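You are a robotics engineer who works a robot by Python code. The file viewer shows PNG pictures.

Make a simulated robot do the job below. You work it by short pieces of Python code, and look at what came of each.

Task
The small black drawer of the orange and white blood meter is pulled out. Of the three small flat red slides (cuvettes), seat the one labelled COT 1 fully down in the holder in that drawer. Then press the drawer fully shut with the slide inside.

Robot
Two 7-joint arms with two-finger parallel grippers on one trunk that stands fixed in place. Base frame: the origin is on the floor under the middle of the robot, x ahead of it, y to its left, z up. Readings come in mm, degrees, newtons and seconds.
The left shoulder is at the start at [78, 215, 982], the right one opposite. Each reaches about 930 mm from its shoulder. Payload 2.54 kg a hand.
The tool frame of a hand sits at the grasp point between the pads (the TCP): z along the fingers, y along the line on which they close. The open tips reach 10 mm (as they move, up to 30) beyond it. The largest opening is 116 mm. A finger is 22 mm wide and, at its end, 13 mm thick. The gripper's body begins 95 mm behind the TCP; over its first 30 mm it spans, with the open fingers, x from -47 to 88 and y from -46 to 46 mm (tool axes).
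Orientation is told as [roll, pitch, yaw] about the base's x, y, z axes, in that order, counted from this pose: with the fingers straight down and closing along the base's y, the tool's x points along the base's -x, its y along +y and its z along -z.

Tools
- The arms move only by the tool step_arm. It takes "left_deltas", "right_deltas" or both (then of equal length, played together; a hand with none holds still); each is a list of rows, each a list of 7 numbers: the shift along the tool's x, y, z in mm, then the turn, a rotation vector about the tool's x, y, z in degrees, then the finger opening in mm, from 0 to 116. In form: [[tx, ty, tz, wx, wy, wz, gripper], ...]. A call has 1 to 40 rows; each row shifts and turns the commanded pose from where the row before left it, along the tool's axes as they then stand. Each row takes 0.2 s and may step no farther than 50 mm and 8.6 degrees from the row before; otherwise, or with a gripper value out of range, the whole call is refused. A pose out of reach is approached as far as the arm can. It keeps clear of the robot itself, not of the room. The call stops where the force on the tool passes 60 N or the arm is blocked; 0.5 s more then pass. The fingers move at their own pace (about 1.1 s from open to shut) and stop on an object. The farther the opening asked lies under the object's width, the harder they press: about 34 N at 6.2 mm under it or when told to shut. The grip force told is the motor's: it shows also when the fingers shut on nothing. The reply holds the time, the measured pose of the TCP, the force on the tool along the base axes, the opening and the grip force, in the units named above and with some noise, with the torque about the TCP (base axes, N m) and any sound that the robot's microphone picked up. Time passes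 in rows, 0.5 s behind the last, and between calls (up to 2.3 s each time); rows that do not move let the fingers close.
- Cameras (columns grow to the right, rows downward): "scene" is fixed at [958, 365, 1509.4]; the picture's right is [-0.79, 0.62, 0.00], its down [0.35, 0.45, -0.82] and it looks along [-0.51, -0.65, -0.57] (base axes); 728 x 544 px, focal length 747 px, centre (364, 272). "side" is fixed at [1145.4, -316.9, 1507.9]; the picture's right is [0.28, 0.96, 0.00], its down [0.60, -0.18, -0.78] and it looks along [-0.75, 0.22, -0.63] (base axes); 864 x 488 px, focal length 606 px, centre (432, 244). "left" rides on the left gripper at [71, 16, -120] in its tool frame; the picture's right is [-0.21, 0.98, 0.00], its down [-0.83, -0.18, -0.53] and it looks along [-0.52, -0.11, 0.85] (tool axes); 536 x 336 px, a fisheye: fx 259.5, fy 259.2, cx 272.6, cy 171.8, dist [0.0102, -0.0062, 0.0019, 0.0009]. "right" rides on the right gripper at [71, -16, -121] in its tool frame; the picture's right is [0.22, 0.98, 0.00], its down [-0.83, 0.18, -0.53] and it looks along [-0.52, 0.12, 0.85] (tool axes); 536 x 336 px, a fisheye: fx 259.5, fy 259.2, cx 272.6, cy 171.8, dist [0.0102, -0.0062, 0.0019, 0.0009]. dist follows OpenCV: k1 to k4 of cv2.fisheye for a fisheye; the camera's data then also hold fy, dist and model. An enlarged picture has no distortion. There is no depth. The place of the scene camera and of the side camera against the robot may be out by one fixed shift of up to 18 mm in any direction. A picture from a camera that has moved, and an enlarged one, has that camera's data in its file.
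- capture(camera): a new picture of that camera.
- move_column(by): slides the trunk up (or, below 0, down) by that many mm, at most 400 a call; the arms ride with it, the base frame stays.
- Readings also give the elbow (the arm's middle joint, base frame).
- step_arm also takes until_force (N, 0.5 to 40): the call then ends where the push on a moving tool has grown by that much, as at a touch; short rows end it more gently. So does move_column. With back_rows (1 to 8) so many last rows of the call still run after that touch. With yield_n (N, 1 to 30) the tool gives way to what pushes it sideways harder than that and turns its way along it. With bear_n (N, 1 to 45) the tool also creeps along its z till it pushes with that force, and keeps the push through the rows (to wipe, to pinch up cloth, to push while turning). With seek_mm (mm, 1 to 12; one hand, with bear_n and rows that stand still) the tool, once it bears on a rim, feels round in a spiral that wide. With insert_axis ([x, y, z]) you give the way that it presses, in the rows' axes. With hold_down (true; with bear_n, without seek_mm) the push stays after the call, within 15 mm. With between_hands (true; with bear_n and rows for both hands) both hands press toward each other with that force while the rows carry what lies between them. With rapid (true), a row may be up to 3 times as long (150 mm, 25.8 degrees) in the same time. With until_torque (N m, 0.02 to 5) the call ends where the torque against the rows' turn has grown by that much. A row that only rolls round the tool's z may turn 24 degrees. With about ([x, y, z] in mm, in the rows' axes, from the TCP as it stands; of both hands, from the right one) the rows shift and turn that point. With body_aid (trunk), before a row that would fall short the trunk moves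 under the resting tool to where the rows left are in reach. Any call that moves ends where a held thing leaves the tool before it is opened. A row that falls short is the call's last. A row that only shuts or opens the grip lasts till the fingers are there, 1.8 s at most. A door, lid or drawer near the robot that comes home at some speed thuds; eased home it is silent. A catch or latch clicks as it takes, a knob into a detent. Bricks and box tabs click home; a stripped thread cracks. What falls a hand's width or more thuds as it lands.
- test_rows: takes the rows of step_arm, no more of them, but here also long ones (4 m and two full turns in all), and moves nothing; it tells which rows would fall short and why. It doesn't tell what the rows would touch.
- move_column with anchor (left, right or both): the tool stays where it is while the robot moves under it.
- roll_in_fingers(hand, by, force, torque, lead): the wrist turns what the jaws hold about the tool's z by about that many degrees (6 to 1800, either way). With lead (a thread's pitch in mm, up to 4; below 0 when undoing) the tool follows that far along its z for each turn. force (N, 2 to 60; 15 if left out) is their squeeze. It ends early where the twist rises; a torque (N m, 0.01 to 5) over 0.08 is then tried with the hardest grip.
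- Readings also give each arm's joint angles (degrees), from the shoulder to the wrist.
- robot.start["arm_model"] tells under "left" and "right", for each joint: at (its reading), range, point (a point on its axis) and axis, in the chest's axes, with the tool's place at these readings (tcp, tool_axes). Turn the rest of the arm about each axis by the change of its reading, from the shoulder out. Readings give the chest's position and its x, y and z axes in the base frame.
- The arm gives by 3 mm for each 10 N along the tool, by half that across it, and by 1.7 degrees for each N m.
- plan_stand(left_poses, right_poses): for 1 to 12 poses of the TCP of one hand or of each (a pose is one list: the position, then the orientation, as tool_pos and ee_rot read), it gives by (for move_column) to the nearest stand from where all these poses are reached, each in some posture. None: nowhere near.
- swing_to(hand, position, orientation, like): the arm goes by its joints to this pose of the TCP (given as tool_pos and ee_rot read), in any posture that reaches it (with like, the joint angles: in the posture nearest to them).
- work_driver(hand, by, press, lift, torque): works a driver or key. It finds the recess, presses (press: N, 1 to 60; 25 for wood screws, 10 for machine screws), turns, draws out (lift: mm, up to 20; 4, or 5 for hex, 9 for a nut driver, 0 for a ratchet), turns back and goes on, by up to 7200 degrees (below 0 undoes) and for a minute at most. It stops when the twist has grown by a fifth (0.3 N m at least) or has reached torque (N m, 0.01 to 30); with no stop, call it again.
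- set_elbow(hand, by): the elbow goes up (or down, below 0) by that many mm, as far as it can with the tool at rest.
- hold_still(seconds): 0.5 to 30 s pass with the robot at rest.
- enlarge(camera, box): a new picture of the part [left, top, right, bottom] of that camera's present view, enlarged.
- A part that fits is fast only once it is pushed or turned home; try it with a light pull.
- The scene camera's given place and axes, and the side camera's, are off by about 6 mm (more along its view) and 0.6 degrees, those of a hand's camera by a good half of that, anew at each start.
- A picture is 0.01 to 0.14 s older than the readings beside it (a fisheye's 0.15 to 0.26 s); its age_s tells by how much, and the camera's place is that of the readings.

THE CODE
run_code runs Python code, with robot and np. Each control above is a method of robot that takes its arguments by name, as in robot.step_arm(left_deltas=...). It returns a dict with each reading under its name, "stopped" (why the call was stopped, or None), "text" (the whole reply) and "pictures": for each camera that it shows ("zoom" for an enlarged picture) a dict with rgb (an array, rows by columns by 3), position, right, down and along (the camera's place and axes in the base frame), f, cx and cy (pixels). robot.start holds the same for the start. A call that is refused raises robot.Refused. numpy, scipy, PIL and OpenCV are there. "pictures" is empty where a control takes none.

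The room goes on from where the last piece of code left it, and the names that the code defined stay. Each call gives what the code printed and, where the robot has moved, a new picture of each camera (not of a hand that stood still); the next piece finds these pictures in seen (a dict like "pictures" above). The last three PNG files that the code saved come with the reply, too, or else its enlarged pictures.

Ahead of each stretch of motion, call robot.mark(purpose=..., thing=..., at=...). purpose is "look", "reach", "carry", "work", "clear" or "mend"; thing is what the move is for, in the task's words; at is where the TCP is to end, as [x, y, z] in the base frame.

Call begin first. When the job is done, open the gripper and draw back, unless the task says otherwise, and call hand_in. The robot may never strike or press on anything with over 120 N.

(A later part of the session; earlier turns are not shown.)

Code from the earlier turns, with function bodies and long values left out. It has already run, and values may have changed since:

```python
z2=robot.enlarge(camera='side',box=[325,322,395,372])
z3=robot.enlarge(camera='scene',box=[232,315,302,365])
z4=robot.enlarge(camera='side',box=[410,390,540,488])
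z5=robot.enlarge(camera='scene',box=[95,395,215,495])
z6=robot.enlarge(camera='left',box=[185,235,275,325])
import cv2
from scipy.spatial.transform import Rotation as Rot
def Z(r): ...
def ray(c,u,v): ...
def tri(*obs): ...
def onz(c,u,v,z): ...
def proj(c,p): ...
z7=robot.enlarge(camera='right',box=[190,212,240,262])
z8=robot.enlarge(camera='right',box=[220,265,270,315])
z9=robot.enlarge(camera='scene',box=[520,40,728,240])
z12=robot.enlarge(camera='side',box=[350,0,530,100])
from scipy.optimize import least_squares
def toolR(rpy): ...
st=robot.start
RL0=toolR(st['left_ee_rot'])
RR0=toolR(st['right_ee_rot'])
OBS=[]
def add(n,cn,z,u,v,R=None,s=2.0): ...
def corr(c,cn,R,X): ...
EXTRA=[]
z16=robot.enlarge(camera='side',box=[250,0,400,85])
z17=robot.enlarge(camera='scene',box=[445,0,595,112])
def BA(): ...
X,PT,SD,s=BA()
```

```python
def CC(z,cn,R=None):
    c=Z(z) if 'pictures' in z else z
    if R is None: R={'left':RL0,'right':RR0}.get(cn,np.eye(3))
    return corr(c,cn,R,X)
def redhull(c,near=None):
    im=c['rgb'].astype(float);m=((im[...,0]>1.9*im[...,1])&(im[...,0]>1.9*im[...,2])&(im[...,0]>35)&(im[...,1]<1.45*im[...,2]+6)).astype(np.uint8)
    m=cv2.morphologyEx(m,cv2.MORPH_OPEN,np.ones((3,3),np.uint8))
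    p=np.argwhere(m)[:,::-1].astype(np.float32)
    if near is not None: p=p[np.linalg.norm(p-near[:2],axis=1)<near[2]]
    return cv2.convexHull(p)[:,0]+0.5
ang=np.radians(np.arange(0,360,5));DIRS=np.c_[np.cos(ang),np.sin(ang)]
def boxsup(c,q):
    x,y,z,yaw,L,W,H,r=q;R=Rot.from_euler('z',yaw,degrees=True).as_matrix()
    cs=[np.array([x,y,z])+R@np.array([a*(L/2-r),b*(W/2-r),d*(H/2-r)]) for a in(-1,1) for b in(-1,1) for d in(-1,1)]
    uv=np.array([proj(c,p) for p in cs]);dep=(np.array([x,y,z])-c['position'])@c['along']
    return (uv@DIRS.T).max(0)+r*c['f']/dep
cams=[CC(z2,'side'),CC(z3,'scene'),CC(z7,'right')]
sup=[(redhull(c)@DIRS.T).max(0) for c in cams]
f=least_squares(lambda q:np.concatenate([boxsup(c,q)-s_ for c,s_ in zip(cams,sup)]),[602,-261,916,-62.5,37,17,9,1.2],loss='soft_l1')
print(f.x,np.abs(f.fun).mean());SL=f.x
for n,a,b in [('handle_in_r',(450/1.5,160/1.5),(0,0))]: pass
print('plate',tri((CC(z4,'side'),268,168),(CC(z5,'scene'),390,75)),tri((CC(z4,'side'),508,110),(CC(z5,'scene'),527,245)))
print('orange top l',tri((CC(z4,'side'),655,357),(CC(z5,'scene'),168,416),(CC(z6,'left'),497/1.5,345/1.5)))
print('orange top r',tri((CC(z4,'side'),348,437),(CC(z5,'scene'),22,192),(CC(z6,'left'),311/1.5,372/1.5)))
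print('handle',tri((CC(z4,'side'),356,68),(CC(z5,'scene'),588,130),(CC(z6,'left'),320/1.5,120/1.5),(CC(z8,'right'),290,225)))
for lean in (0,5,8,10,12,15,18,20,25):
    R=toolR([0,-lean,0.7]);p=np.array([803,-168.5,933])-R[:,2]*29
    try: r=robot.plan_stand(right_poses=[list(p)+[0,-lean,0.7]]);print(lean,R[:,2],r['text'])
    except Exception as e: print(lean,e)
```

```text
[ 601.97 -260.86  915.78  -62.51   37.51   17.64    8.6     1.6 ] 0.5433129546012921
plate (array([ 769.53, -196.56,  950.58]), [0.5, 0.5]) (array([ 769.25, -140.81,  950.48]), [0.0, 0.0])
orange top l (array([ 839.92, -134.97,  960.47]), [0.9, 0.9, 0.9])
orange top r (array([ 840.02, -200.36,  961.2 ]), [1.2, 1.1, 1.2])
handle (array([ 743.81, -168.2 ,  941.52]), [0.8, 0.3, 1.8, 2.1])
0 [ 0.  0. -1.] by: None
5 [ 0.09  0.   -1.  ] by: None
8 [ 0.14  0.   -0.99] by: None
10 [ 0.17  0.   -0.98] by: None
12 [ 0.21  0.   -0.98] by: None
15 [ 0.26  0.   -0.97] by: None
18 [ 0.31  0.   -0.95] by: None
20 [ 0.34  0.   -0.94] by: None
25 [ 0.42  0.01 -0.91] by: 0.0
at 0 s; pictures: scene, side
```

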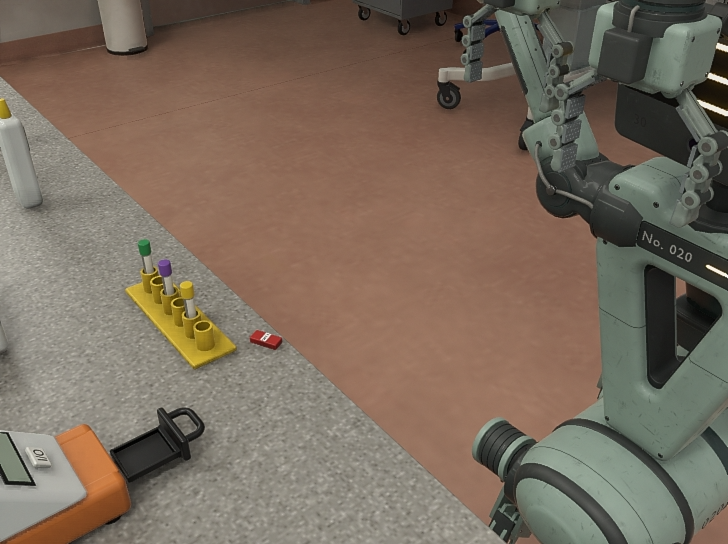

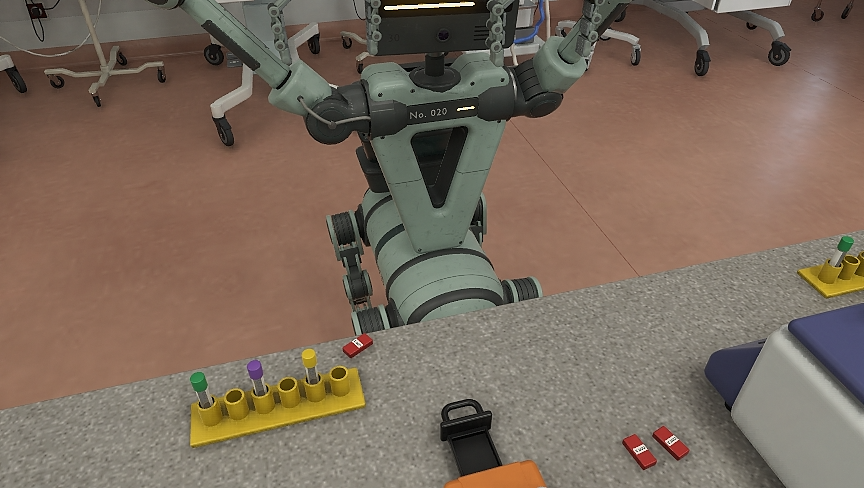

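```python
def rows_from(p0,R0,poses):
    rows=[];p,R=np.array(p0,float),R0
    for q,Q,g in poses:
        rows.append([float(v) for v in list(R.T@(np.array(q)-p))+list(np.degrees(Rot.from_matrix(R.T@Q).as_rotvec()))+[g]]);p,R=np.array(q,float),Q
    return rows
p0=np.array(st['right_tool_pos']);
for lean in (12,15,18,20,22,25):
    Rg=toolR([0,-lean,-62.5]);pg=np.array([602,-261,916])-Rg[:,2]*29
    Rp=toolR([0,-lean,0.7]);pp=np.array([803,-168.5,933])-Rp[:,2]*29
    rows=rows_from(p0,RR0,[(pg+[0,0,60],Rg,40),(pg,Rg,40),(pg+[0,0,80],Rg,40),(pp+[0,0,50],Rp,40),(pp,Rp,40)])
    r=robot.test_rows(right_deltas=rows);print(lean,r['text'])
```

```text
12 right hand would fall short: row 4, 5 (row 4: joint 2 at its end (1 is at the shoulder); short by 184.0 mm and 53.0 degrees; the last pose is in reach with the trunk moved by 50.0 mm; with body_aid the robot looks for a place from which the rows are in reach)
15 right hand would fall short: row 4, 5 (row 4: joint 2 at its end (1 is at the shoulder); short by 180.0 mm and 52.0 degrees; another posture of the arm reaches the last pose; with body_aid the robot looks for a place from which the rows are in reach)
18 right hand would fall short: row 4, 5 (row 4: joint 2 at its end (1 is at the shoulder); short by 177.0 mm and 52.0 degrees; another posture of the arm reaches the last pose; with body_aid the robot looks for a place from which the rows are in reach)
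20 right hand would fall short: row 4, 5 (row 4: joint 2 at its end (1 is at the shoulder); short by 175.0 mm and 51.0 degrees; another posture of the arm reaches the last pose; with body_aid the robot looks for a place from which the rows are in reach)
22 right hand would fall short: row 4, 5 (row 4: joint 1, 2 at its end (1 is at the shoulder); short by 170.0 mm and 50.0 degrees; another posture of the arm reaches the last pose; with body_aid the robot looks for a place from which the rows are in reach)
25 right hand would fall short: row 4, 5 (row 4: joint 1, 2, 6 at its end (1 is at the shoulder); short by 169.0 mm and 50.0 degrees; another posture of the arm reaches the last pose; with body_aid the robot looks for a place from which the rows are in reach)
at 0 s; pictures: scene, side
```

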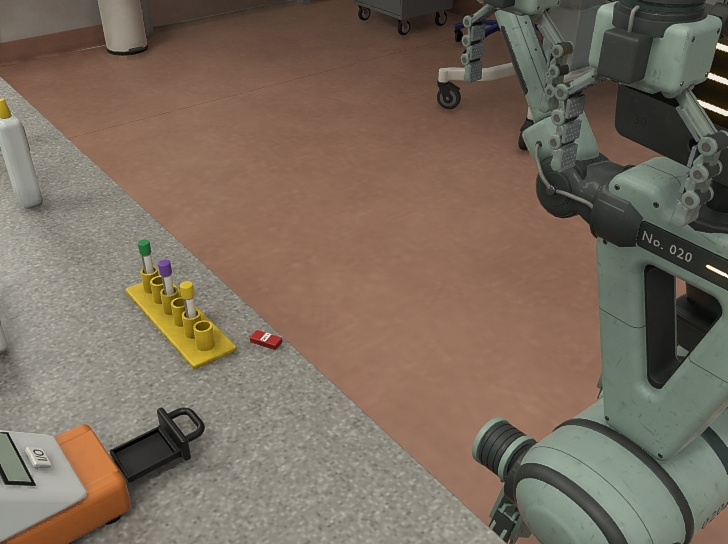

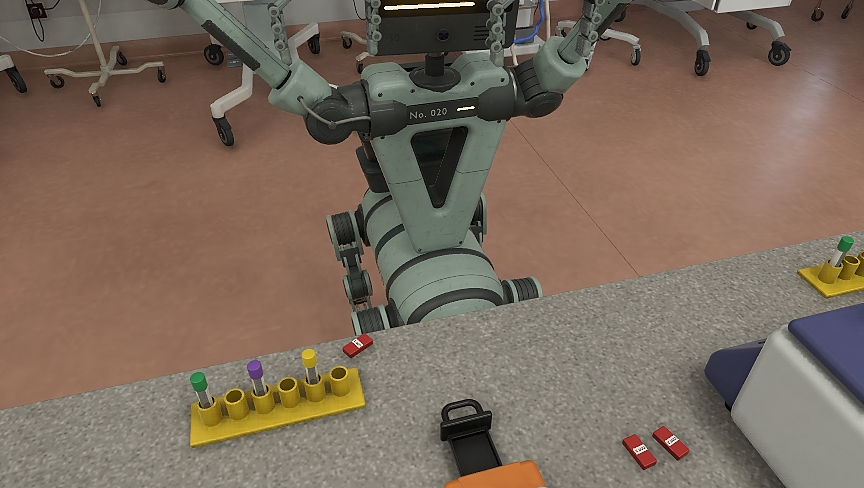

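```python
AM=st['arm_model']['right'];CH=np.array(st['chest position']);CA=np.array(st['chest axes']).T
lo,hi=np.array(AM['range']).T
def fk(q,ch=None):
    ch=CH if ch is None else ch
    R=np.eye(3);t=np.zeros(3);pts=[]
    for i in range(7):
        a=np.array(AM['axis'][i]);p=np.array(AM['point'][i]);pts.append(ch+CA@(R@p+t))
        Ri=Rot.from_rotvec(a/np.linalg.norm(a)*np.radians(q[i]-AM['at'][i])).as_matrix()
        t=t+R@(p-Ri@p);R=R@Ri
    return ch+CA@(R@np.array(AM['tcp'])+t),CA@R@np.array(AM['tool_axes']).T,pts
def ik(p,R,q0,w=0.02):
    def r(q):
        a,B,_=fk(q);return np.r_[a-p,5*np.degrees(Rot.from_matrix(B.T@R).as_rotvec()),w*(q-q0)]
    s=least_squares(r,np.clip(q0,lo+1,hi-1),bounds=(lo,hi));return s.x,np.linalg.norm(s.fun[:6])
q0=np.array(st['right_joint angles'])
lean=20
Rg=toolR([0,-lean,-62.5]);pg=np.array([602,-261,916])-Rg[:,2]*29
Rp=toolR([0,-lean,0.7]);pp=np.array([803,-168.5,933])-Rp[:,2]*29
ppre=pg-Rg[:,2]*140
rng=np.random.default_rng(0);sol=[]
for k in range(60):
    q,e=ik(ppre,Rg,rng.uniform(lo,hi))
    if e<0.5: sol.append(q)
sol.sort(key=lambda q:np.abs(q-q0).max())
np.set_printoptions(precision=0,linewidth=160)
for q in sol:
    path=np.array([fk(q0+(q-q0)*t)[0] for t in np.linspace(0,1,21)]);d=(ppre-p0)/np.linalg.norm(ppre-p0)
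    dev=np.linalg.norm((path-p0)-np.outer((path-p0)@d,d),axis=1).max()
    qq,e=ik(pp,Rp,q)
    print(q,'elb',fk(q)[2][3],'dev',round(dev),'minz',round(path[:,2].min()),'| tray',qq,round(e,1))
```

```text
[129.  30. -98.  78. -79. 115. -75.] elb [ 321. -373. 1178.] dev 229 minz 1009 | tray [ 110.   14.  -97.   37.  -84.   85. -158.] 0.0
[129.  30. -98.  78. -79. 115. -75.] elb [ 321. -373. 1178.] dev 229 minz 1009 | tray [ 110.   14.  -97.   37.  -84.   85. -158.] 0.0
[129.  30. -98.  78. -79. 115. -75.] elb [ 321. -373. 1178.] dev 229 minz 1009 | tray [ 110.   14.  -97.   37.  -84.   85. -158.] 0.0
[129.  30. -98.  78. -79. 115. -75.] elb [ 321. -373. 1178.] dev 229 minz 1009 | tray [ 110.   14.  -97.   37.  -84.   85. -158.] 0.0
[129.  30. -98.  78. -79. 115. -75.] elb [ 321. -373. 1178.] dev 229 minz 1009 | tray [ 110.   14.  -97.   37.  -84.   85. -158.] 0.0
[ 134.   29. -106.   78.  -74.  111.  -76.] elb [ 307. -369. 1198.] dev 222 minz 1011 | tray [ 111.   14. -103.   37.  -79.   83. -158.] 0.0
[ 136.   29. -109.   78.  -72.  109.  -76.] elb [ 302. -367. 1205.] dev 219 minz 1012 | tray [ 112.   14. -105.   37.  -77.   83. -158.] 0.0
[ 156.   14. -147.   78.  136.  -88.   91.] elb [ 233. -290. 1288.] dev 362 minz 1033 | tray [ 120.    9. -136.   37.  133.  -74.   17.] 0.0
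[ 150.   21. -135.   78.  126.  -95.   96.] elb [ 254. -324. 1265.] dev 384 minz 1049 | tray [ 118.   11. -126.   37.  123.  -77.   19.] 0.0
[ 142.   26. -119.   78.  114. -103.  101.] elb [ 283. -355. 1230.] dev 407 minz 1060 | tray [ 114.   13. -113.   37.  111.  -80.   21.] 0.0
[ 139.   28. -115.   78.  111. -106.  102.] elb [ 291. -360. 1219.] dev 415 minz 1061 | tray [ 113.   13. -110.   37.  107.  -81.   21.] 0.0
[ 129.   30.  -98.   78.  101. -115.  105.] elb [ 321. -373. 1178.] dev 441 minz 1064 | tray [110.  14. -97.  37.  96. -85.  22.] 0.0
[ 129.   30.  -98.   78.  101. -115.  105.] elb [ 321. -373. 1178.] dev 441 minz 1064 | tray [110.  14. -97.  37.  96. -85.  22.] 0.0
[ 129.   30.  -98.   78.  101. -115.  105.] elb [ 321. -373. 1178.] dev 441 minz 1064 | tray [110.  14. -97.  37.  96. -85.  22.] 0.0
[ 129.   30.  -98.   78.  101. -115.  105.] elb [ 321. -373. 1178.] dev 441 minz 1064 | tray [110.  14. -97.  37.  96. -85.  22.] 0.0
[ 129.   30.  -98.   78.  101. -115.  105.] elb [ 321. -373. 1178.] dev 441 minz 1064 | tray [110.  14. -97.  37.  96. -85.  22.] 0.0
at 0 s; pictures: none, as the robot has not moved
```

```python
qa,e=ik(ppre,Rg,np.array([142,26,-119,78,-66,103,-79.]))
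for t in np.linspace(0,1,11):
    a,B,pts=fk(q0+(qa-q0)*t);print(a,(B[:,2]*100),pts[3],pts[5])
def evalend(p,R,seed):
    q,e=ik(p,R,np.array(seed,float))
    path=np.array([fk(q0+(q-q0)*t)[0] for t in np.linspace(0,1,21)]);d=(p-p0)/np.linalg.norm(p-p0)
    dev=np.linalg.norm((path-p0)-np.outer(np.clip((path-p0)@d,0,np.linalg.norm(p-p0)),d),axis=1).max()
    return q,round(e,1),round(dev),round(np.linalg.norm(np.diff(path,axis=0),axis=1).sum()),round(path[:,2].min())
for p in ([580,-220,1075],[580,-240,1120],[590,-260,1100],[540,-260,1130],[500,-280,1150],[560,-300,1130]):
  for rpy in ([0,-20,-62.5],[0,-20,-30]):
    for seed in ([136,29,-109,78,-72,109,-76],[150,21,-135,78,-54,95,-84]):
        print(p,rpy,*evalend(np.array(p,float),toolR(rpy),seed))
```

```text
[ 251. -218. 1174.] [  -0.   -0. -100.] [  53. -443. 1248.] [ 252. -218. 1409.]
[ 262. -299. 1178.] [ 11.  22. -97.] [  15. -492. 1187.] [ 236. -351. 1405.]
[ 279. -368. 1155.] [ 19.  42. -89.] [   7. -530. 1118.] [ 235. -467. 1363.]
[ 312. -408. 1114.] [ 20.  58. -79.] [  29. -555. 1053.] [ 264. -544. 1299.]
[ 361. -411. 1071.] [ 16.  68. -71.] [  78. -564. 1004.] [ 325. -571. 1239.]
[ 418. -378. 1039.] [  6.  72. -69.] [ 142. -559.  982.] [ 403. -548. 1201.]
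[ 468. -322. 1021.] [ -4.  68. -73.] [ 209. -539.  991.] [ 477. -481. 1194.]
[ 506. -260. 1014.] [-10.  54. -83.] [ 266. -507. 1029.] [ 529. -388. 1210.]
[ 534. -213. 1015.] [ -8.  32. -94.] [ 300. -463. 1089.] [ 553. -288. 1237.]
[ 557. -195. 1030.] [   2.    3. -100.] [ 307. -412. 1160.] [ 553. -201. 1265.]
[ 575. -210. 1075.] [ 16. -30. -94.] [ 283. -354. 1230.] [ 538. -138. 1296.]
[580, -220, 1075] [0, -20, -62.5] [ 136.   29. -109.   77.  -73.  109.  -78.] 0.0 218 658 1009
[580, -220, 1075] [0, -20, -62.5] [ 150.   21. -135.   77.  -55.   95.  -85.] 0.0 190 682 1005
[580, -220, 1075] [0, -20, -30] [ 135.   37. -104.   85.  -75.  102. -106.] 0.0 210 623 1026
[580, -220, 1075] [0, -20, -30] [ 151.   31. -129.   85.  -60.   88. -112.] 0.0 185 635 1026
[580, -240, 1120] [0, -20, -62.5] [ 138.   28. -109.   70.  -73.  113.  -84.] 0.0 227 682 1024
[580, -240, 1120] [0, -20, -62.5] [ 151.   21. -135.   70.  -55.  100.  -91.] 0.0 199 700 1022
[580, -240, 1120] [0, -20, -30] [ 138.   36. -104.   78.  -75.  106. -112.] 0.0 217 641 1043
[580, -240, 1120] [0, -20, -30] [ 153.   30. -129.   78.  -59.   93. -118.] 0.0 192 649 1046
[590, -260, 1100] [0, -20, -62.5] [ 137.   31. -110.   71.  -75.  111.  -86.] 0.0 219 678 1011
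[590, -260, 1100] [0, -20, -62.5] [ 150.   23. -137.   71.  -57.   98.  -92.] 0.0 191 702 1006
[590, -260, 1100] [0, -20, -30] [ 137.   39. -105.   79.  -76.  104. -114.] 0.0 211 638 1031
[590, -260, 1100] [0, -20, -30] [ 151.   32. -131.   79.  -60.   91. -119.] 0.0 186 651 1031
[540, -260, 1130] [0, -20, -62.5] [ 143.   34. -109.   78.  -72.  115.  -82.] 0.0 213 626 1038
[540, -260, 1130] [0, -20, -62.5] [ 157.   26. -136.   78.  -55.  101.  -89.] 0.0 186 648 1039
[540, -260, 1130] [0, -20, -30] [ 141.   41. -102.   84.  -74.  109. -111.] 0.0 206 592 1054
[540, -260, 1130] [0, -20, -30] [ 158.   35. -129.   84.  -59.   96. -117.] 0.0 182 600 1059
[500, -280, 1150] [0, -20, -62.5] [ 152.   37. -116.   82.  -66.  115.  -83.] 0.0 197 587 1054
[500, -280, 1150] [0, -20, -62.5] [ 163.   30. -136.   82.  -55.  105.  -90.] 0.0 178 610 1055
[500, -280, 1150] [0, -20, -30] [ 145.   45. -101.   88.  -72.  114. -110.] 0.0 199 555 1067
[500, -280, 1150] [0, -20, -30] [ 163.   39. -129.   88.  -59.  100. -117.] 0.0 176 564 1071
[560, -300, 1130] [0, -20, -62.5] [ 141.   36. -110.   73.  -76.  115.  -89.] 0.0 210 650 1028
[560, -300, 1130] [0, -20, -62.5] [ 155.   28. -138.   73.  -58.  101.  -95.] 0.0 183 678 1023
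[560, -300, 1130] [0, -20, -30] [ 141.   43. -105.   80.  -76.  109. -118.] 0.0 203 611 1047
[560, -300, 1130] [0, -20, -30] [ 156.   37. -131.   80.  -61.   96. -123.] 0.0 179 627 1047
at 0 s; pictures: none, as the robot has not moved
```

```python
np.set_printoptions(precision=2)
for via,rpy in [([420,-240,1080],[0,-20,-20]),([450,-300,1060],[0,-30,-20]),([450,-250,1040],[15,-30,-20]),([400,-220,1030],[20,-20,-10]),([500,-220,1060],[0,-40,0])]:
    rows=rows_from(p0,RR0,[(via,toolR(rpy),40),(pg-Rg[:,2]*60,Rg,40),(pg,Rg,40),(pg+[0,0,50],Rg,40),(pp-Rp[:,2]*45,Rp,40),(pp,Rp,40)])
    r=robot.test_rows(right_deltas=rows);print(via,rpy,r['text'])
```

```text
[420, -240, 1080] [0, -20, -20] right hand would fall short: row 5, 6 (row 5: joint 1, 2 at its end (1 is at the shoulder); short by 139.0 mm and 44.0 degrees; another posture of the arm reaches the last pose; with body_aid the robot looks for a place from which the rows are in reach)
[450, -300, 1060] [0, -30, -20] right hand would fall short: row 5, 6 (row 5: joint 1, 2 at its end (1 is at the shoulder); short by 138.0 mm and 44.0 degrees; another posture of the arm reaches the last pose; with body_aid the robot looks for a place from which the rows are in reach)
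[450, -250, 1040] [15, -30, -20] right hand would fall short: row 5, 6 (row 5: joint 1, 2 at its end (1 is at the shoulder); short by 138.0 mm and 44.0 degrees; another posture of the arm reaches the last pose; with body_aid the robot looks for a place from which the rows are in reach)
[400, -220, 1030] [20, -20, -10] right hand would fall short: row 5, 6 (row 5: joint 1, 2 at its end (1 is at the shoulder); short by 139.0 mm and 44.0 degrees; another posture of the arm reaches the last pose; with body_aid the robot looks for a place from which the rows are in reach)
[500, -220, 1060] [0, -40, 0] right hand would fall short: row 5, 6 (row 5: joint 1, 2 at its end (1 is at the shoulder); short by 138.0 mm and 44.0 degrees; another posture of the arm reaches the last pose; with body_aid the robot looks for a place from which the rows are in reach)
at 0 s; pictures: scene, side
```

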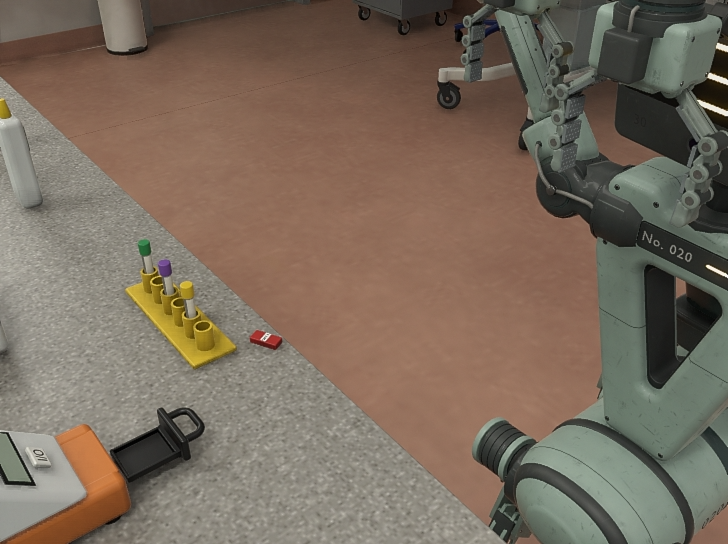

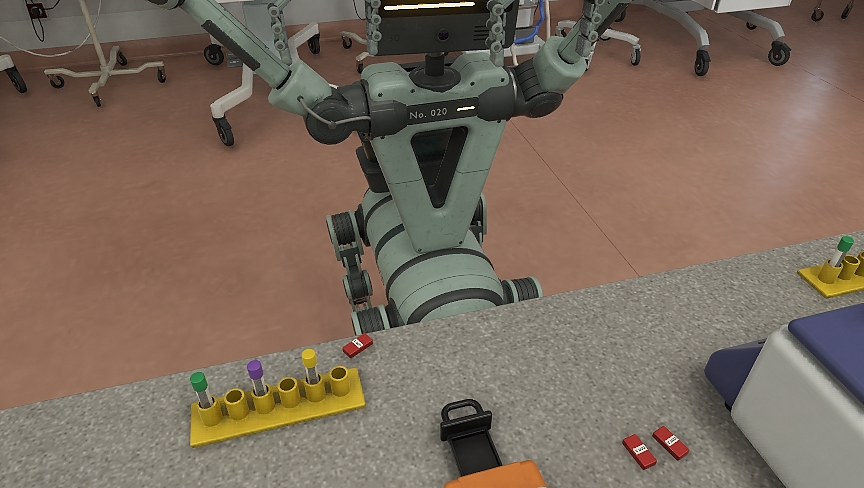

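```python
tp=np.array([568,-228,1085.]);rpy=[0,-20,-48]
q,*info=evalend(tp,toolR(rpy),[151,27,-132,80,-58,93,-98]);print(q,info)
robot.mark(purpose='reach',thing='slide COT 1',at=[float(v) for v in pg])
r=robot.swing_to(hand='right',position=list(tp),orientation=rpy,like=[float(v) for v in q]);print(r['text']);last=r
```

```text
[ 152.37   27.12 -131.97   82.5   -58.07   93.26  -96.67] [np.float64(0.0), 185, 645, 1024]
Traceback (most recent call last):
  File "code16", line 5, in <module>
    r=robot.swing_to(hand='right',position=list(tp),orientation=rpy,like=[float(v) for v in q]);print(r['text']);last=r
Refused: it found no way there; nothing moved
at 0 s; pictures: scene, side
```

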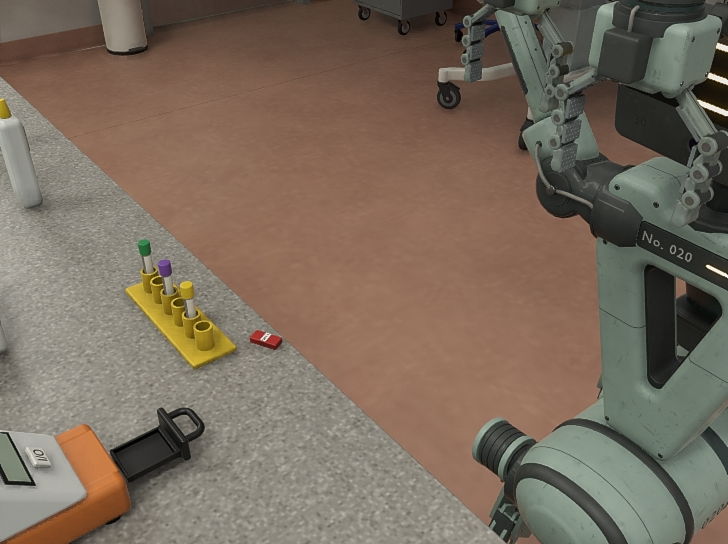

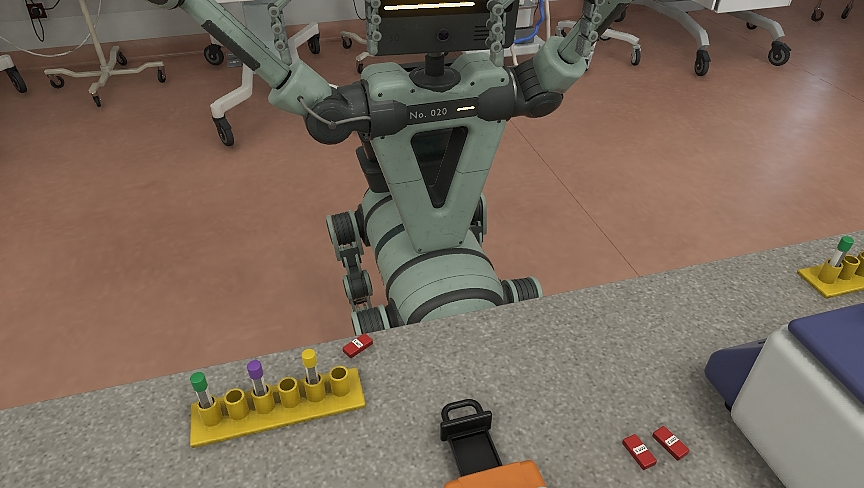

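```python
np.set_printoptions(precision=0)
for p in ([570,-230,1085],[570,-230,1050],[560,-240,1030],[530,-240,1060]):
  for rpy in ([0,-20,-48],[0,-20,-30],[0,-20,-15]):
    for seed in ([140,33,-113,85,-68,100,-100],[151,27,-132,80,-58,93,-98]):
        o=evalend(np.array(p,float),toolR(rpy),seed);print(p,rpy,*o,'sink',p[2]-o[-1])
np.set_printoptions(precision=2)
```

```text
[570, -230, 1085] [0, -20, -48] [ 142.   33. -115.   82.  -69.  103.  -92.] 0.0 203 628 1025 sink 60
[570, -230, 1085] [0, -20, -48] [ 152.   27. -132.   82.  -58.   93.  -97.] 0.0 186 647 1023 sink 62
[570, -230, 1085] [0, -20, -30] [ 142.   37. -112.   86.  -71.   99. -108.] 0.0 201 608 1034 sink 51
[570, -230, 1085] [0, -20, -30] [ 152.   32. -129.   86.  -60.   90. -113.] 0.0 184 621 1034 sink 51
[570, -230, 1085] [0, -20, -15] [ 141.   41. -109.   88.  -70.   97. -123.] 0.0 199 595 1041 sink 44
[570, -230, 1085] [0, -20, -15] [ 151.   37. -126.   88.  -61.   88. -127.] 0.0 183 603 1042 sink 43
[570, -230, 1050] [0, -20, -48] [ 141.   35. -116.   87.  -71.   99.  -89.] 0.0 195 615 1007 sink 43
[570, -230, 1050] [0, -20, -48] [ 151.   29. -133.   87.  -60.   89.  -94.] 0.0 177 639 1002 sink 48
[570, -230, 1050] [0, -20, -30] [ 140.   39. -113.   91.  -72.   96. -106.] 0.0 194 597 1015 sink 35
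[570, -230, 1050] [0, -20, -30] [ 151.   34. -130.   91.  -62.   86. -110.] 0.0 177 615 1013 sink 37
[570, -230, 1050] [0, -20, -15] [ 139.   43. -111.   93.  -72.   93. -120.] 0.0 193 585 1021 sink 29
[570, -230, 1050] [0, -20, -15] [ 150.   38. -127.   93.  -63.   84. -124.] 0.0 177 596 1020 sink 30
[560, -240, 1030] [0, -20, -48] [ 141.   38. -117.   92.  -72.   98.  -88.] 0.0 187 596 995 sink 35
[560, -240, 1030] [0, -20, -48] [ 152.   31. -134.   92.  -61.   87.  -92.] 0.0 169 625 990 sink 40
[560, -240, 1030] [0, -20, -30] [ 140.   43. -114.   96.  -73.   95. -104.] 0.0 186 579 1003 sink 27
[560, -240, 1030] [0, -20, -30] [ 152.   37. -131.   96.  -64.   85. -108.] 0.0 170 600 999 sink 31
[560, -240, 1030] [0, -20, -15] [ 139.   46. -112.   97.  -73.   92. -119.] 0.0 186 568 1008 sink 22
[560, -240, 1030] [0, -20, -15] [ 151.   41. -129.   97.  -65.   83. -123.] 0.0 170 582 1006 sink 24
[530, -240, 1060] [0, -20, -48] [ 145.   39. -116.   94.  -69.  102.  -87.] 0.0 186 566 1021 sink 39
[530, -240, 1060] [0, -20, -48] [ 157.   33. -133.   94.  -59.   91.  -92.] 0.0 168 592 1019 sink 41
[530, -240, 1060] [0, -20, -30] [ 144.   44. -112.   97.  -71.   99. -103.] 0.0 185 550 1027 sink 33
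[530, -240, 1060] [0, -20, -30] [ 156.   38. -130.   97.  -62.   89. -108.] 0.0 169 567 1028 sink 32
[530, -240, 1060] [0, -20, -15] [ 143.   47. -109.   99.  -71.   97. -118.] 0.0 184 539 1033 sink 27
[530, -240, 1060] [0, -20, -15] [ 155.   43. -127.   99.  -62.   87. -122.] 0.0 169 550 1034 sink 26
at 0 s; pictures: none, as the robot has not moved
```

```python
tp=np.array([560,-232,1055.]);rpy=[0,-20,-36]
q,*info=evalend(tp,toolR(rpy),[148,36,-124,91,-65,90,-102]);print(q,info)
robot.mark(purpose='reach',thing='slide COT 1',at=[float(v) for v in pg])
r=robot.swing_to(hand='right',position=[float(v) for v in tp],orientation=rpy,like=[float(v) for v in q]);print(r['text']);last=r
```

```text
[ 148.72   35.73 -124.59   91.32  -65.22   91.75 -102.03] [np.float64(0.0), 182, 599, 1017]
Traceback (most recent call last):
  File "code18", line 5, in <module>
    r=robot.swing_to(hand='right',position=[float(v) for v in tp],orientation=rpy,like=[float(v) for v in q]);print(r['text']);last=r
Refused: it found no way there; nothing moved
at 0 s; pictures: scene, side
```

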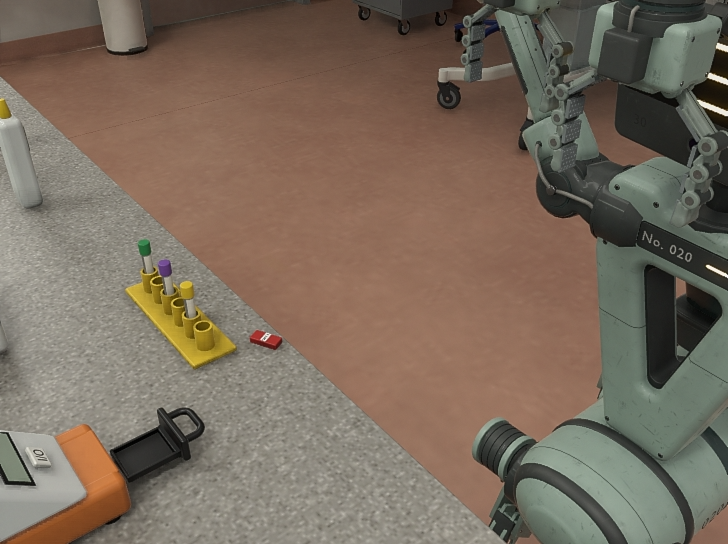

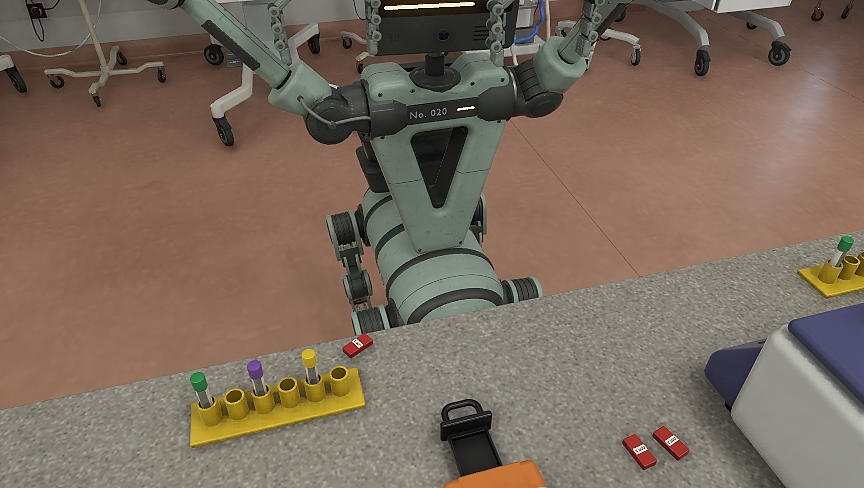

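```python
np.set_printoptions(precision=0)
def ev2(p,rpy,seed,qs=None):
    qs=q0 if qs is None else qs;ps=fk(qs)[0]
    q,e=ik(np.array(p,float),toolR(rpy),np.array(seed,float));ts=np.linspace(0,1,21)
    path=np.array([fk(qs+(q-qs)*t)[0] for t in ts]);L=np.linalg.norm(p-ps);d=(p-ps)/L
    dev=np.linalg.norm((path-ps)-np.outer(np.clip((path-ps)@d,0,L),d),axis=1).max()
    dev2=np.linalg.norm(path-(ps+np.outer(ts,p-ps)),axis=1).max()
    return q,round(e,1),round(dev),round(dev2),round(np.linalg.norm(np.diff(path,axis=0),axis=1).sum()),round(min(p[2],ps[2])-path[:,2].min())
for p in ([560,-232,1055],[520,-250,1040],[480,-250,1050],[440,-260,1060],[500,-290,1050]):
  for rpy in ([0,-20,-30],[0,-20,-5]):
    for seed in ([125,45,-95,95,-80,108,-100],[145,40,-115,95,-68,100,-100],[160,30,-138,95,-55,90,-98]):
        print(p,rpy,*ev2(np.array(p,float),rpy,seed))
np.set_printoptions(precision=2)
```

```text
[560, -232, 1055] [0, -20, -30] [ 128.   43.  -93.   92.  -81.  107. -103.] 0.0 208 208 599 40
[560, -232, 1055] [0, -20, -30] [ 143.   40. -115.   92.  -71.   96. -106.] 0.0 190 190 586 35
[560, -232, 1055] [0, -20, -30] [ 156.   33. -135.   92.  -58.   84. -111.] 0.0 169 169 617 40
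[560, -232, 1055] [0, -20, -5] [ 126.   48.  -89.   94.  -80.  103. -127.] 0.0 204 204 583 30
[560, -232, 1055] [0, -20, -5] [ 141.   46. -111.   94.  -70.   92. -130.] 0.0 189 189 566 25
[560, -232, 1055] [0, -20, -5] [ 154.   40. -131.   94.  -59.   81. -135.] 0.0 171 171 583 27
[520, -250, 1040] [0, -20, -30] [129.  50. -92. 102. -80. 108. -99.] 0.0 192 192 544 29
[520, -250, 1040] [0, -20, -30] [ 146.   47. -115.  102.  -71.   97. -102.] 0.0 176 176 534 24
[520, -250, 1040] [0, -20, -30] [ 161.   39. -137.  102.  -60.   84. -108.] 0.0 155 156 570 28
[520, -250, 1040] [0, -20, -5] [ 126.   54.  -89.  104.  -78.  103. -125.] 0.0 187 187 530 20
[520, -250, 1040] [0, -20, -5] [ 144.   53. -111.  104.  -70.   93. -128.] 0.0 176 176 517 16
[520, -250, 1040] [0, -20, -5] [ 159.   46. -133.  104.  -61.   82. -133.] 0.0 159 159 537 18
[480, -250, 1050] [0, -20, -30] [131.  52. -91. 108. -76. 111. -96.] 0.0 183 183 503 27
[480, -250, 1050] [0, -20, -30] [ 150.   50. -114.  108.  -68.  100.  -99.] 0.0 169 170 493 22
[480, -250, 1050] [0, -20, -30] [ 166.   41. -136.  108.  -58.   87. -106.] 0.0 150 151 528 23
[480, -250, 1050] [0, -20, -5] [ 129.   57.  -87.  109.  -74.  106. -121.] 0.0 179 179 490 19
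[480, -250, 1050] [0, -20, -5] [ 147.   56. -109.  109.  -68.   96. -125.] 0.0 169 170 478 15
[480, -250, 1050] [0, -20, -5] [ 164.   50. -132.  109.  -60.   85. -130.] 0.0 155 155 496 14
[440, -260, 1060] [0, -20, -30] [135.  56. -89. 112. -72. 114. -93.] 0.0 173 174 462 27
[440, -260, 1060] [0, -20, -30] [ 154.   54. -112.  112.  -66.  103.  -98.] 0.0 162 163 453 22
[440, -260, 1060] [0, -20, -30] [ 170.   47. -134.  112.  -58.   92. -104.] 0.0 147 149 479 20
[440, -260, 1060] [0, -20, -5] [ 132.   61.  -84.  113.  -71.  109. -119.] 0.0 168 169 449 20
[440, -260, 1060] [0, -20, -5] [ 151.   60. -108.  113.  -65.  100. -123.] 0.0 162 163 440 16
[440, -260, 1060] [0, -20, -5] [ 170.   54. -131.  113.  -58.   90. -129.] 0.0 150 151 456 13
[500, -290, 1050] [0, -20, -30] [ 131.   55.  -92.  104.  -80.  111. -103.] 0.0 181 182 517 33
[500, -290, 1050] [0, -20, -30] [ 149.   53. -115.  104.  -72.  100. -106.] 0.0 167 170 510 30
[500, -290, 1050] [0, -20, -30] [ 165.   44. -139.  104.  -61.   87. -112.] 0.0 147 150 546 31
[500, -290, 1050] [0, -20, -5] [ 128.   60.  -88.  105.  -77.  106. -129.] 0.0 177 178 502 23
[500, -290, 1050] [0, -20, -5] [ 147.   59. -111.  105.  -71.   97. -132.] 0.0 168 169 494 21
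[500, -290, 1050] [0, -20, -5] [ 164.   52. -135.  105.  -62.   86. -136.] 0.0 153 154 514 21
at 0 s; pictures: none, as the robot has not moved
```

```python
robot.mark(purpose='reach',thing='slide COT 1',at=[float(v) for v in pg])
for p,rpy,seed in [([520,-250,1040],[0,-20,-20],[148,47,-118,102,-69,93,-113]),([480,-250,1050],[0,-20,-15],[150,52,-114,108,-68,97,-115]),([440,-250,1060],[0,-20,-10],[150,57,-110,113,-66,100,-118])]:
    q,*info=ev2(np.array(p,float),rpy,seed);print(q,info)
    try:
        r=robot.swing_to(hand='right',position=p,orientation=rpy,like=[float(v) for v in q]);print(r['text']);last=r;break
    except robot.Refused as e: print(e)
```

```text
[ 148.38   48.17 -117.94  103.09  -69.24   92.69 -113.09] [np.float64(0.0), 172, 172, 528, 21]
t: 5.3
left_tool_pos: [403.8, 51.7, 1199.7]
left_ee_rot: [-0.1, 0.0, -0.1]
left_wrist_force: [0.6, 0.1, 0.4]
left_moment: [-0.02, -0.01, 0.01]
left_opening: 116.0
left_gripper_force: 0.0
left_joint angles: [150.9, 18.6, -101.1, 72.2, -35.9, 115.2, -119.5]
left_elbow: [245.8, 309.8, 1272.7]
right_tool_pos: [520.4, -250.3, 1039.8]
right_ee_rot: [0.3, -20.1, -19.9]
right_wrist_force: [-0.1, -0.7, -0.1]
right_moment: [-0.01, 0.0, 0.0]
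right_opening: 116.0
right_gripper_force: 0.1
right_joint angles: [145.0, 49.4, -113.2, 103.2, -71.1, 94.9, -112.2]
right_elbow: [223.9, -467.7, 1175.6]
trunk travel left (down, up): [-219.0, 70.0]
chest position: [47.6, 0.5, 982.5]
chest axes: [[1.0, 0.0, 0.0], [0.0, 1.0, 0.0001], [0.0, -0.0001, 1.0]]
at 5 s; pictures: scene, right, side
```

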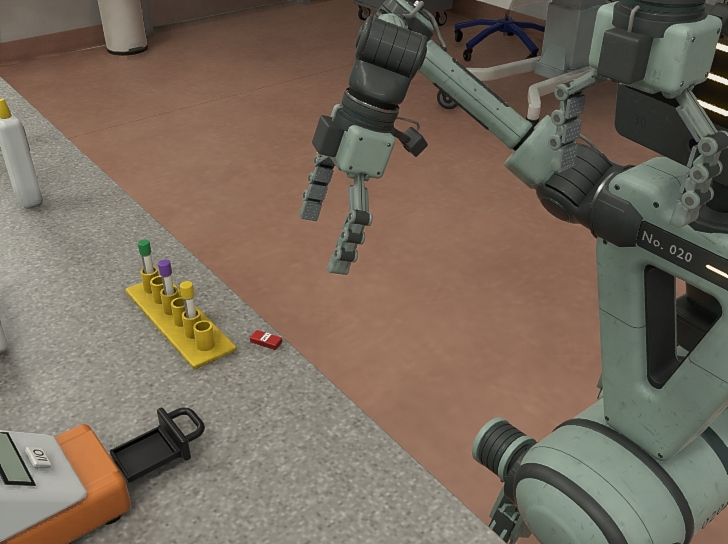

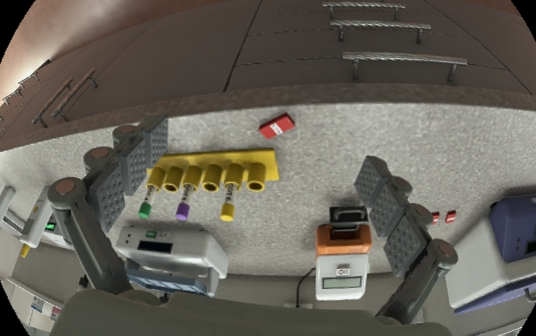

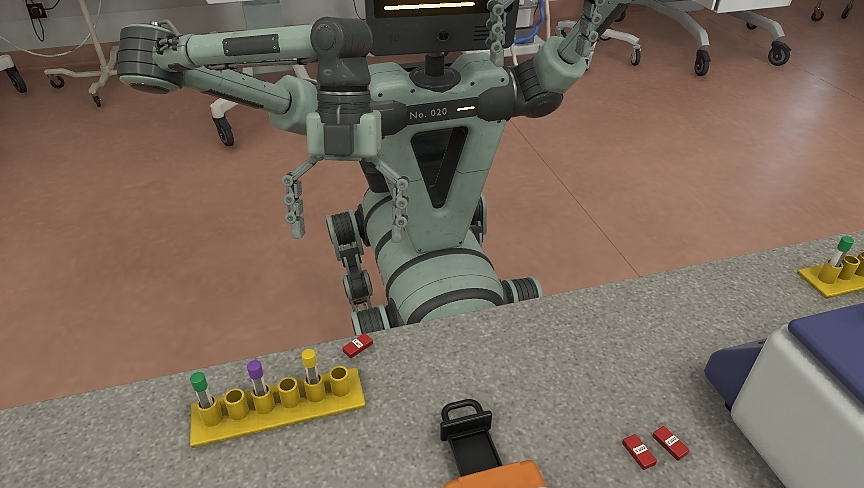

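```python
r1=last;R1=toolR(r1['right_ee_rot']);p1=np.array(r1['right_tool_pos'])
for lean in (15,17,20):
    Rg=toolR([0,-lean,-62.5]);pg=np.array([602,-261,916])-Rg[:,2]*29
    Rp=toolR([0,-lean,0.7]);pp=np.array([803,-168.5,933])-Rp[:,2]*29
    rows=rows_from(p1,R1,[(pg-Rg[:,2]*40,Rg,40),(pg,Rg,40),(pg+[0,0,50],Rg,40),(pp-Rp[:,2]*45,Rp,40),(pp,Rp,40)])
    print(lean,robot.test_rows(right_deltas=rows)['text'])
z18=robot.enlarge(camera='right',box=[247,95,307,155])
z19=robot.enlarge(camera='side',box=[270,160,425,248])
z20=robot.enlarge(camera='scene',box=[255,148,430,280])
```

```text
15 every row is in reach
17 every row is in reach
20 every row is in reach
at 5 s; pictures: scene, side, 051_zoom.png, 052_zoom.png, 053_zoom.png
```

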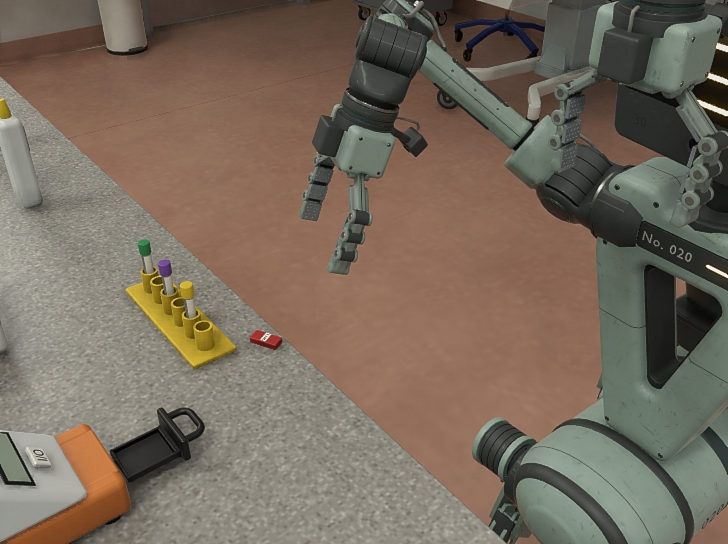

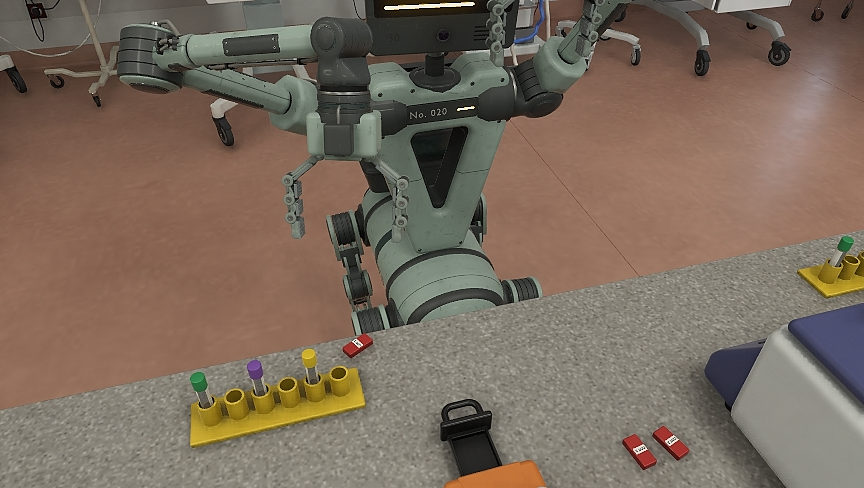

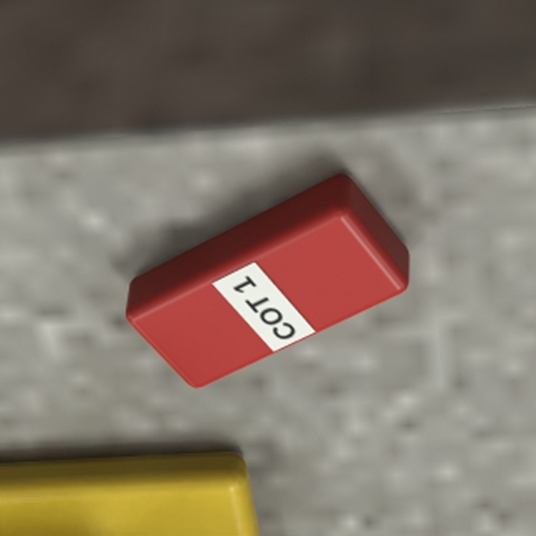

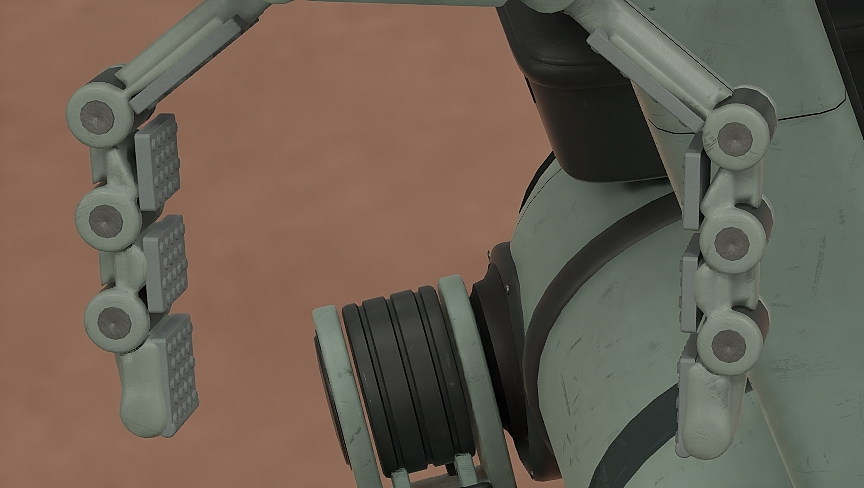

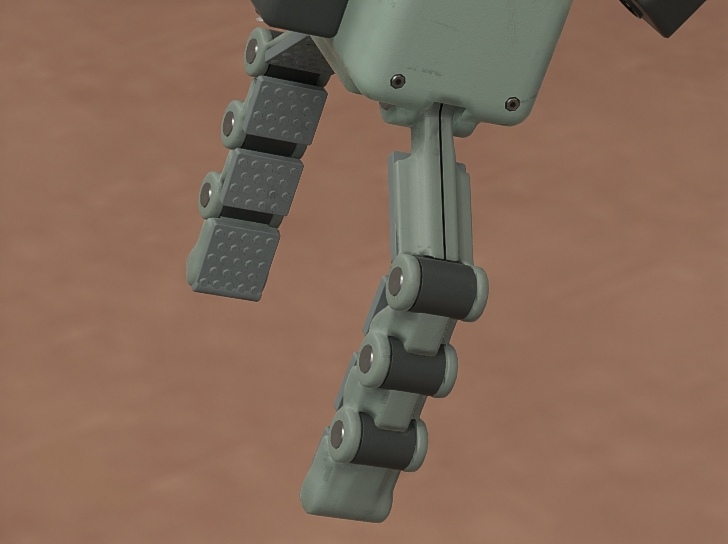

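```python
for n,uv in [('l1',(274,352)),('l2',(316,331)),('l3',(255,262)),('l4',(212,283))]: add(n,'right',z18,*uv,R=R1,s=3)
def knuck(tag,r,zs,zc,lst,same=True):
    R=toolR(r['right_ee_rot']);p=np.array(r['right_tool_pos'])
    for n,(a,b) in lst.items(): add(tag+n,'side',zs,*a);add(tag+n,'scene',zc,*b)
    def f(pts,X):
        o=[]
        for i in range(3):
            if f'm{i}' in lst and f'p{i}' in lst:
                a=R.T@(pts[f'{tag}m{i}']-p);b=R.T@(pts[f'{tag}p{i}']-p)
                a0=RR0.T@(pts[f'km{i}']-st['right_tool_pos']);b0=RR0.T@(pts[f'kp{i}']-st['right_tool_pos'])
                o+=[(a[1]+b[1])/2,a[0]-a0[0],b[0]-b0[0]]
                if same: o+=list((a-a0)[1:])+list((b-b0)[1:])
        return o
    EXTRA.append(f)
knuck('a',r1,z19,z20,{'m0':((114,323),(206,195)),'m1':((106,221),(228,123)),'m2':((96,117),(251,51)),'p0':((729,346),(337,434)),'p1':((732,244),(366,359)),'p2':((735,139),(396,280))})
X,PT,SD,s=BA()
print(s.cost,X[:3],X[3:27].reshape(4,6),np.abs(s.fun).max())
for n in ['l1','l2','l3','l4','rb_l','rb_r','rf_l','rf_r','fl_r']: print(n,PT[n],SD[n])
for i in range(3): print(R1.T@(PT[f'am{i}']-p1),R1.T@(PT[f'ap{i}']-p1))
for a,b in [((172,437),(195,291)),((199,405),(260,301))]:
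    p,e=tri((CC(z19,'side'),*a),(CC(z20,'scene'),*b));print('pad corner',R1.T@(p-p1),e)
cams=[CC(z2,'side'),CC(z3,'scene'),CC(z7,'right'),CC(z18,'right',R1)]
sup=[(redhull(c)@DIRS.T).max(0) for c in cams]
f=least_squares(lambda q:np.concatenate([boxsup(c,q)-s_ for c,s_ in zip(cams,sup)]),SL,loss='soft_l1')
print(f.x,np.abs(f.fun).mean());SL=f.x
```

```text
14.428718269728506 [-4.45  3.28 11.83] [[-1.3   7.63 -1.17  0.31  0.16 -0.08]
 [ 0.25 -4.29  3.85  0.08 -0.04  0.14]
 [-0.1  -2.05 -1.75  0.49 -0.23  0.18]
 [ 0.07  3.08 -0.41  0.03 -0.35 -0.2 ]] 2.2313398153690382
l1 [ 610.58 -261.38  924.72] [1.69 0.83 2.3 ]
l2 [ 607.17 -255.25  924.6 ] [1.69 0.82 2.3 ]
l3 [ 593.99 -262.09  924.64] [1.66 0.83 2.33]
l4 [ 597.26 -268.35  924.72] [1.66 0.84 2.32]
rb_l [ 828.66 -149.29  937.28] [2.05 1.14 2.21]
rb_r [ 828.54 -188.7   937.43] [2.04 1.23 2.22]
rf_l [ 778.22 -149.94  937.17] [1.97 0.97 2.21]
rf_r [ 778.22 -189.58  937.31] [1.96 1.   2.2 ]
fl_r [ 779.66 -188.57  932.28] [1.98 1.02 2.25]
[-12.03 -70.55 -23.67] [-12.43  70.46 -23.64]
[-12.39 -70.94 -47.82] [-12.42  71.06 -47.5 ]
[-12.42 -71.73 -71.71] [-12.5   71.65 -71.69]
pad corner [-10.1  -59.14   3.76] [0.0, 0.0]
pad corner [ 11.09 -58.24   2.94] [0.2, 0.2]
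[ 602.32 -261.77  919.93  -62.38   37.59   17.63    8.91    1.8 ] 0.9672619905051759
at 5 s; pictures: none, as the robot has not moved
```

```python
from scipy.spatial.transform import Slerp
LEAN=18
def cur(): return np.array(last['right_tool_pos']),toolR(last['right_ee_rot'])
def ease(t): return 0.5*t+0.5*(3*t*t-2*t**3)
def bez(P,t):
    P=[np.array(p,float) for p in P]
    while len(P)>1: P=[a*(1-t)+b*t for a,b in zip(P,P[1:])]
    return P[0]
def path(p,R,ctrl,Q,n,g,t0=0,t1=1):
    sl=Slerp([0,1],Rot.from_matrix([R,Q]))
    return [(bez([p]+ctrl,ease(t)),sl(ease(float(np.clip((t-t0)/(t1-t0),0,1)))).as_matrix(),g) for t in np.linspace(0,1,n+1)[1:]]
def show(r):
    print({k:r[k] for k in r if k.startswith('right') or k in('stopped','t','chest position')})
    for l in r['text'].split('\n'):
        if not l.startswith(('left_','right_','chest','trunk','t:')): print('>>',l)
Rg=toolR([0,-LEAN,-62.4]);pg=np.array([602.3,-261.8,921])-Rg[:,2]*25
ppre=pg-Rg[:,2]*30
poses=path(p1,R1,[ppre-Rg[:,2]*40,ppre],Rg,8,32)
rows=rows_from(p1,R1,poses);print(np.array(rows))
robot.mark(purpose='reach',thing='slide COT 1',at=[float(v) for v in pg])
last=robot.step_arm(right_deltas=rows);show(last);print(ppre)
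r2=last;p2,R2=cur()
z21=robot.enlarge(camera='side',box=[300,285,430,362])
z22=robot.enlarge(camera='scene',box=[215,265,335,355])
z23=robot.enlarge(camera='right',box=[205,115,345,255])
```

```text
[[-7.35  5.84  7.88  1.19  0.16  3.37 32.  ]
 [-8.8   7.94 10.79  1.69  0.23  4.79 32.  ]
 [-8.11  8.78 12.37  2.02  0.27  5.73 32.  ]
 [-6.08  8.21 12.82  2.18  0.29  6.2  32.  ]
 [-3.68  6.42 12.4   2.18  0.29  6.2  32.  ]
 [-1.71  4.02 11.26  2.02  0.27  5.73 32.  ]
 [-0.54  1.77  9.39  1.69  0.23  4.79 32.  ]
 [-0.07  0.33  6.68  1.19  0.16  3.37 32.  ]]
{'stopped': None, 't': 7.4, 'right_tool_pos': [593.9, -247.8, 972.6], 'right_ee_rot': [-0.3, -18.0, -62.5], 'right_wrist_force': [0.4, 0.0, -0.5], 'right_moment': [0.03, 0.01, 0.01], 'right_opening': 32.2, 'right_gripper_force': 0.0, 'right_joint angles': [134.7, 34.1, -121.7, 86.4, -71.7, 94.7, -76.2], 'right_elbow': [297.2, -397.9, 1186.2], "right joints allow a turn about the tool's z of": [250.0, -90.0], 'chest position': [47.5, 0.5, 982.2]}
>> right joints allow a turn about the tool's z of: [250.0, -90.0]
[ 594.43 -246.74  973.31]
at 7 s; pictures: scene, right, side, 056_zoom.png, 057_zoom.png, 058_zoom.png
```

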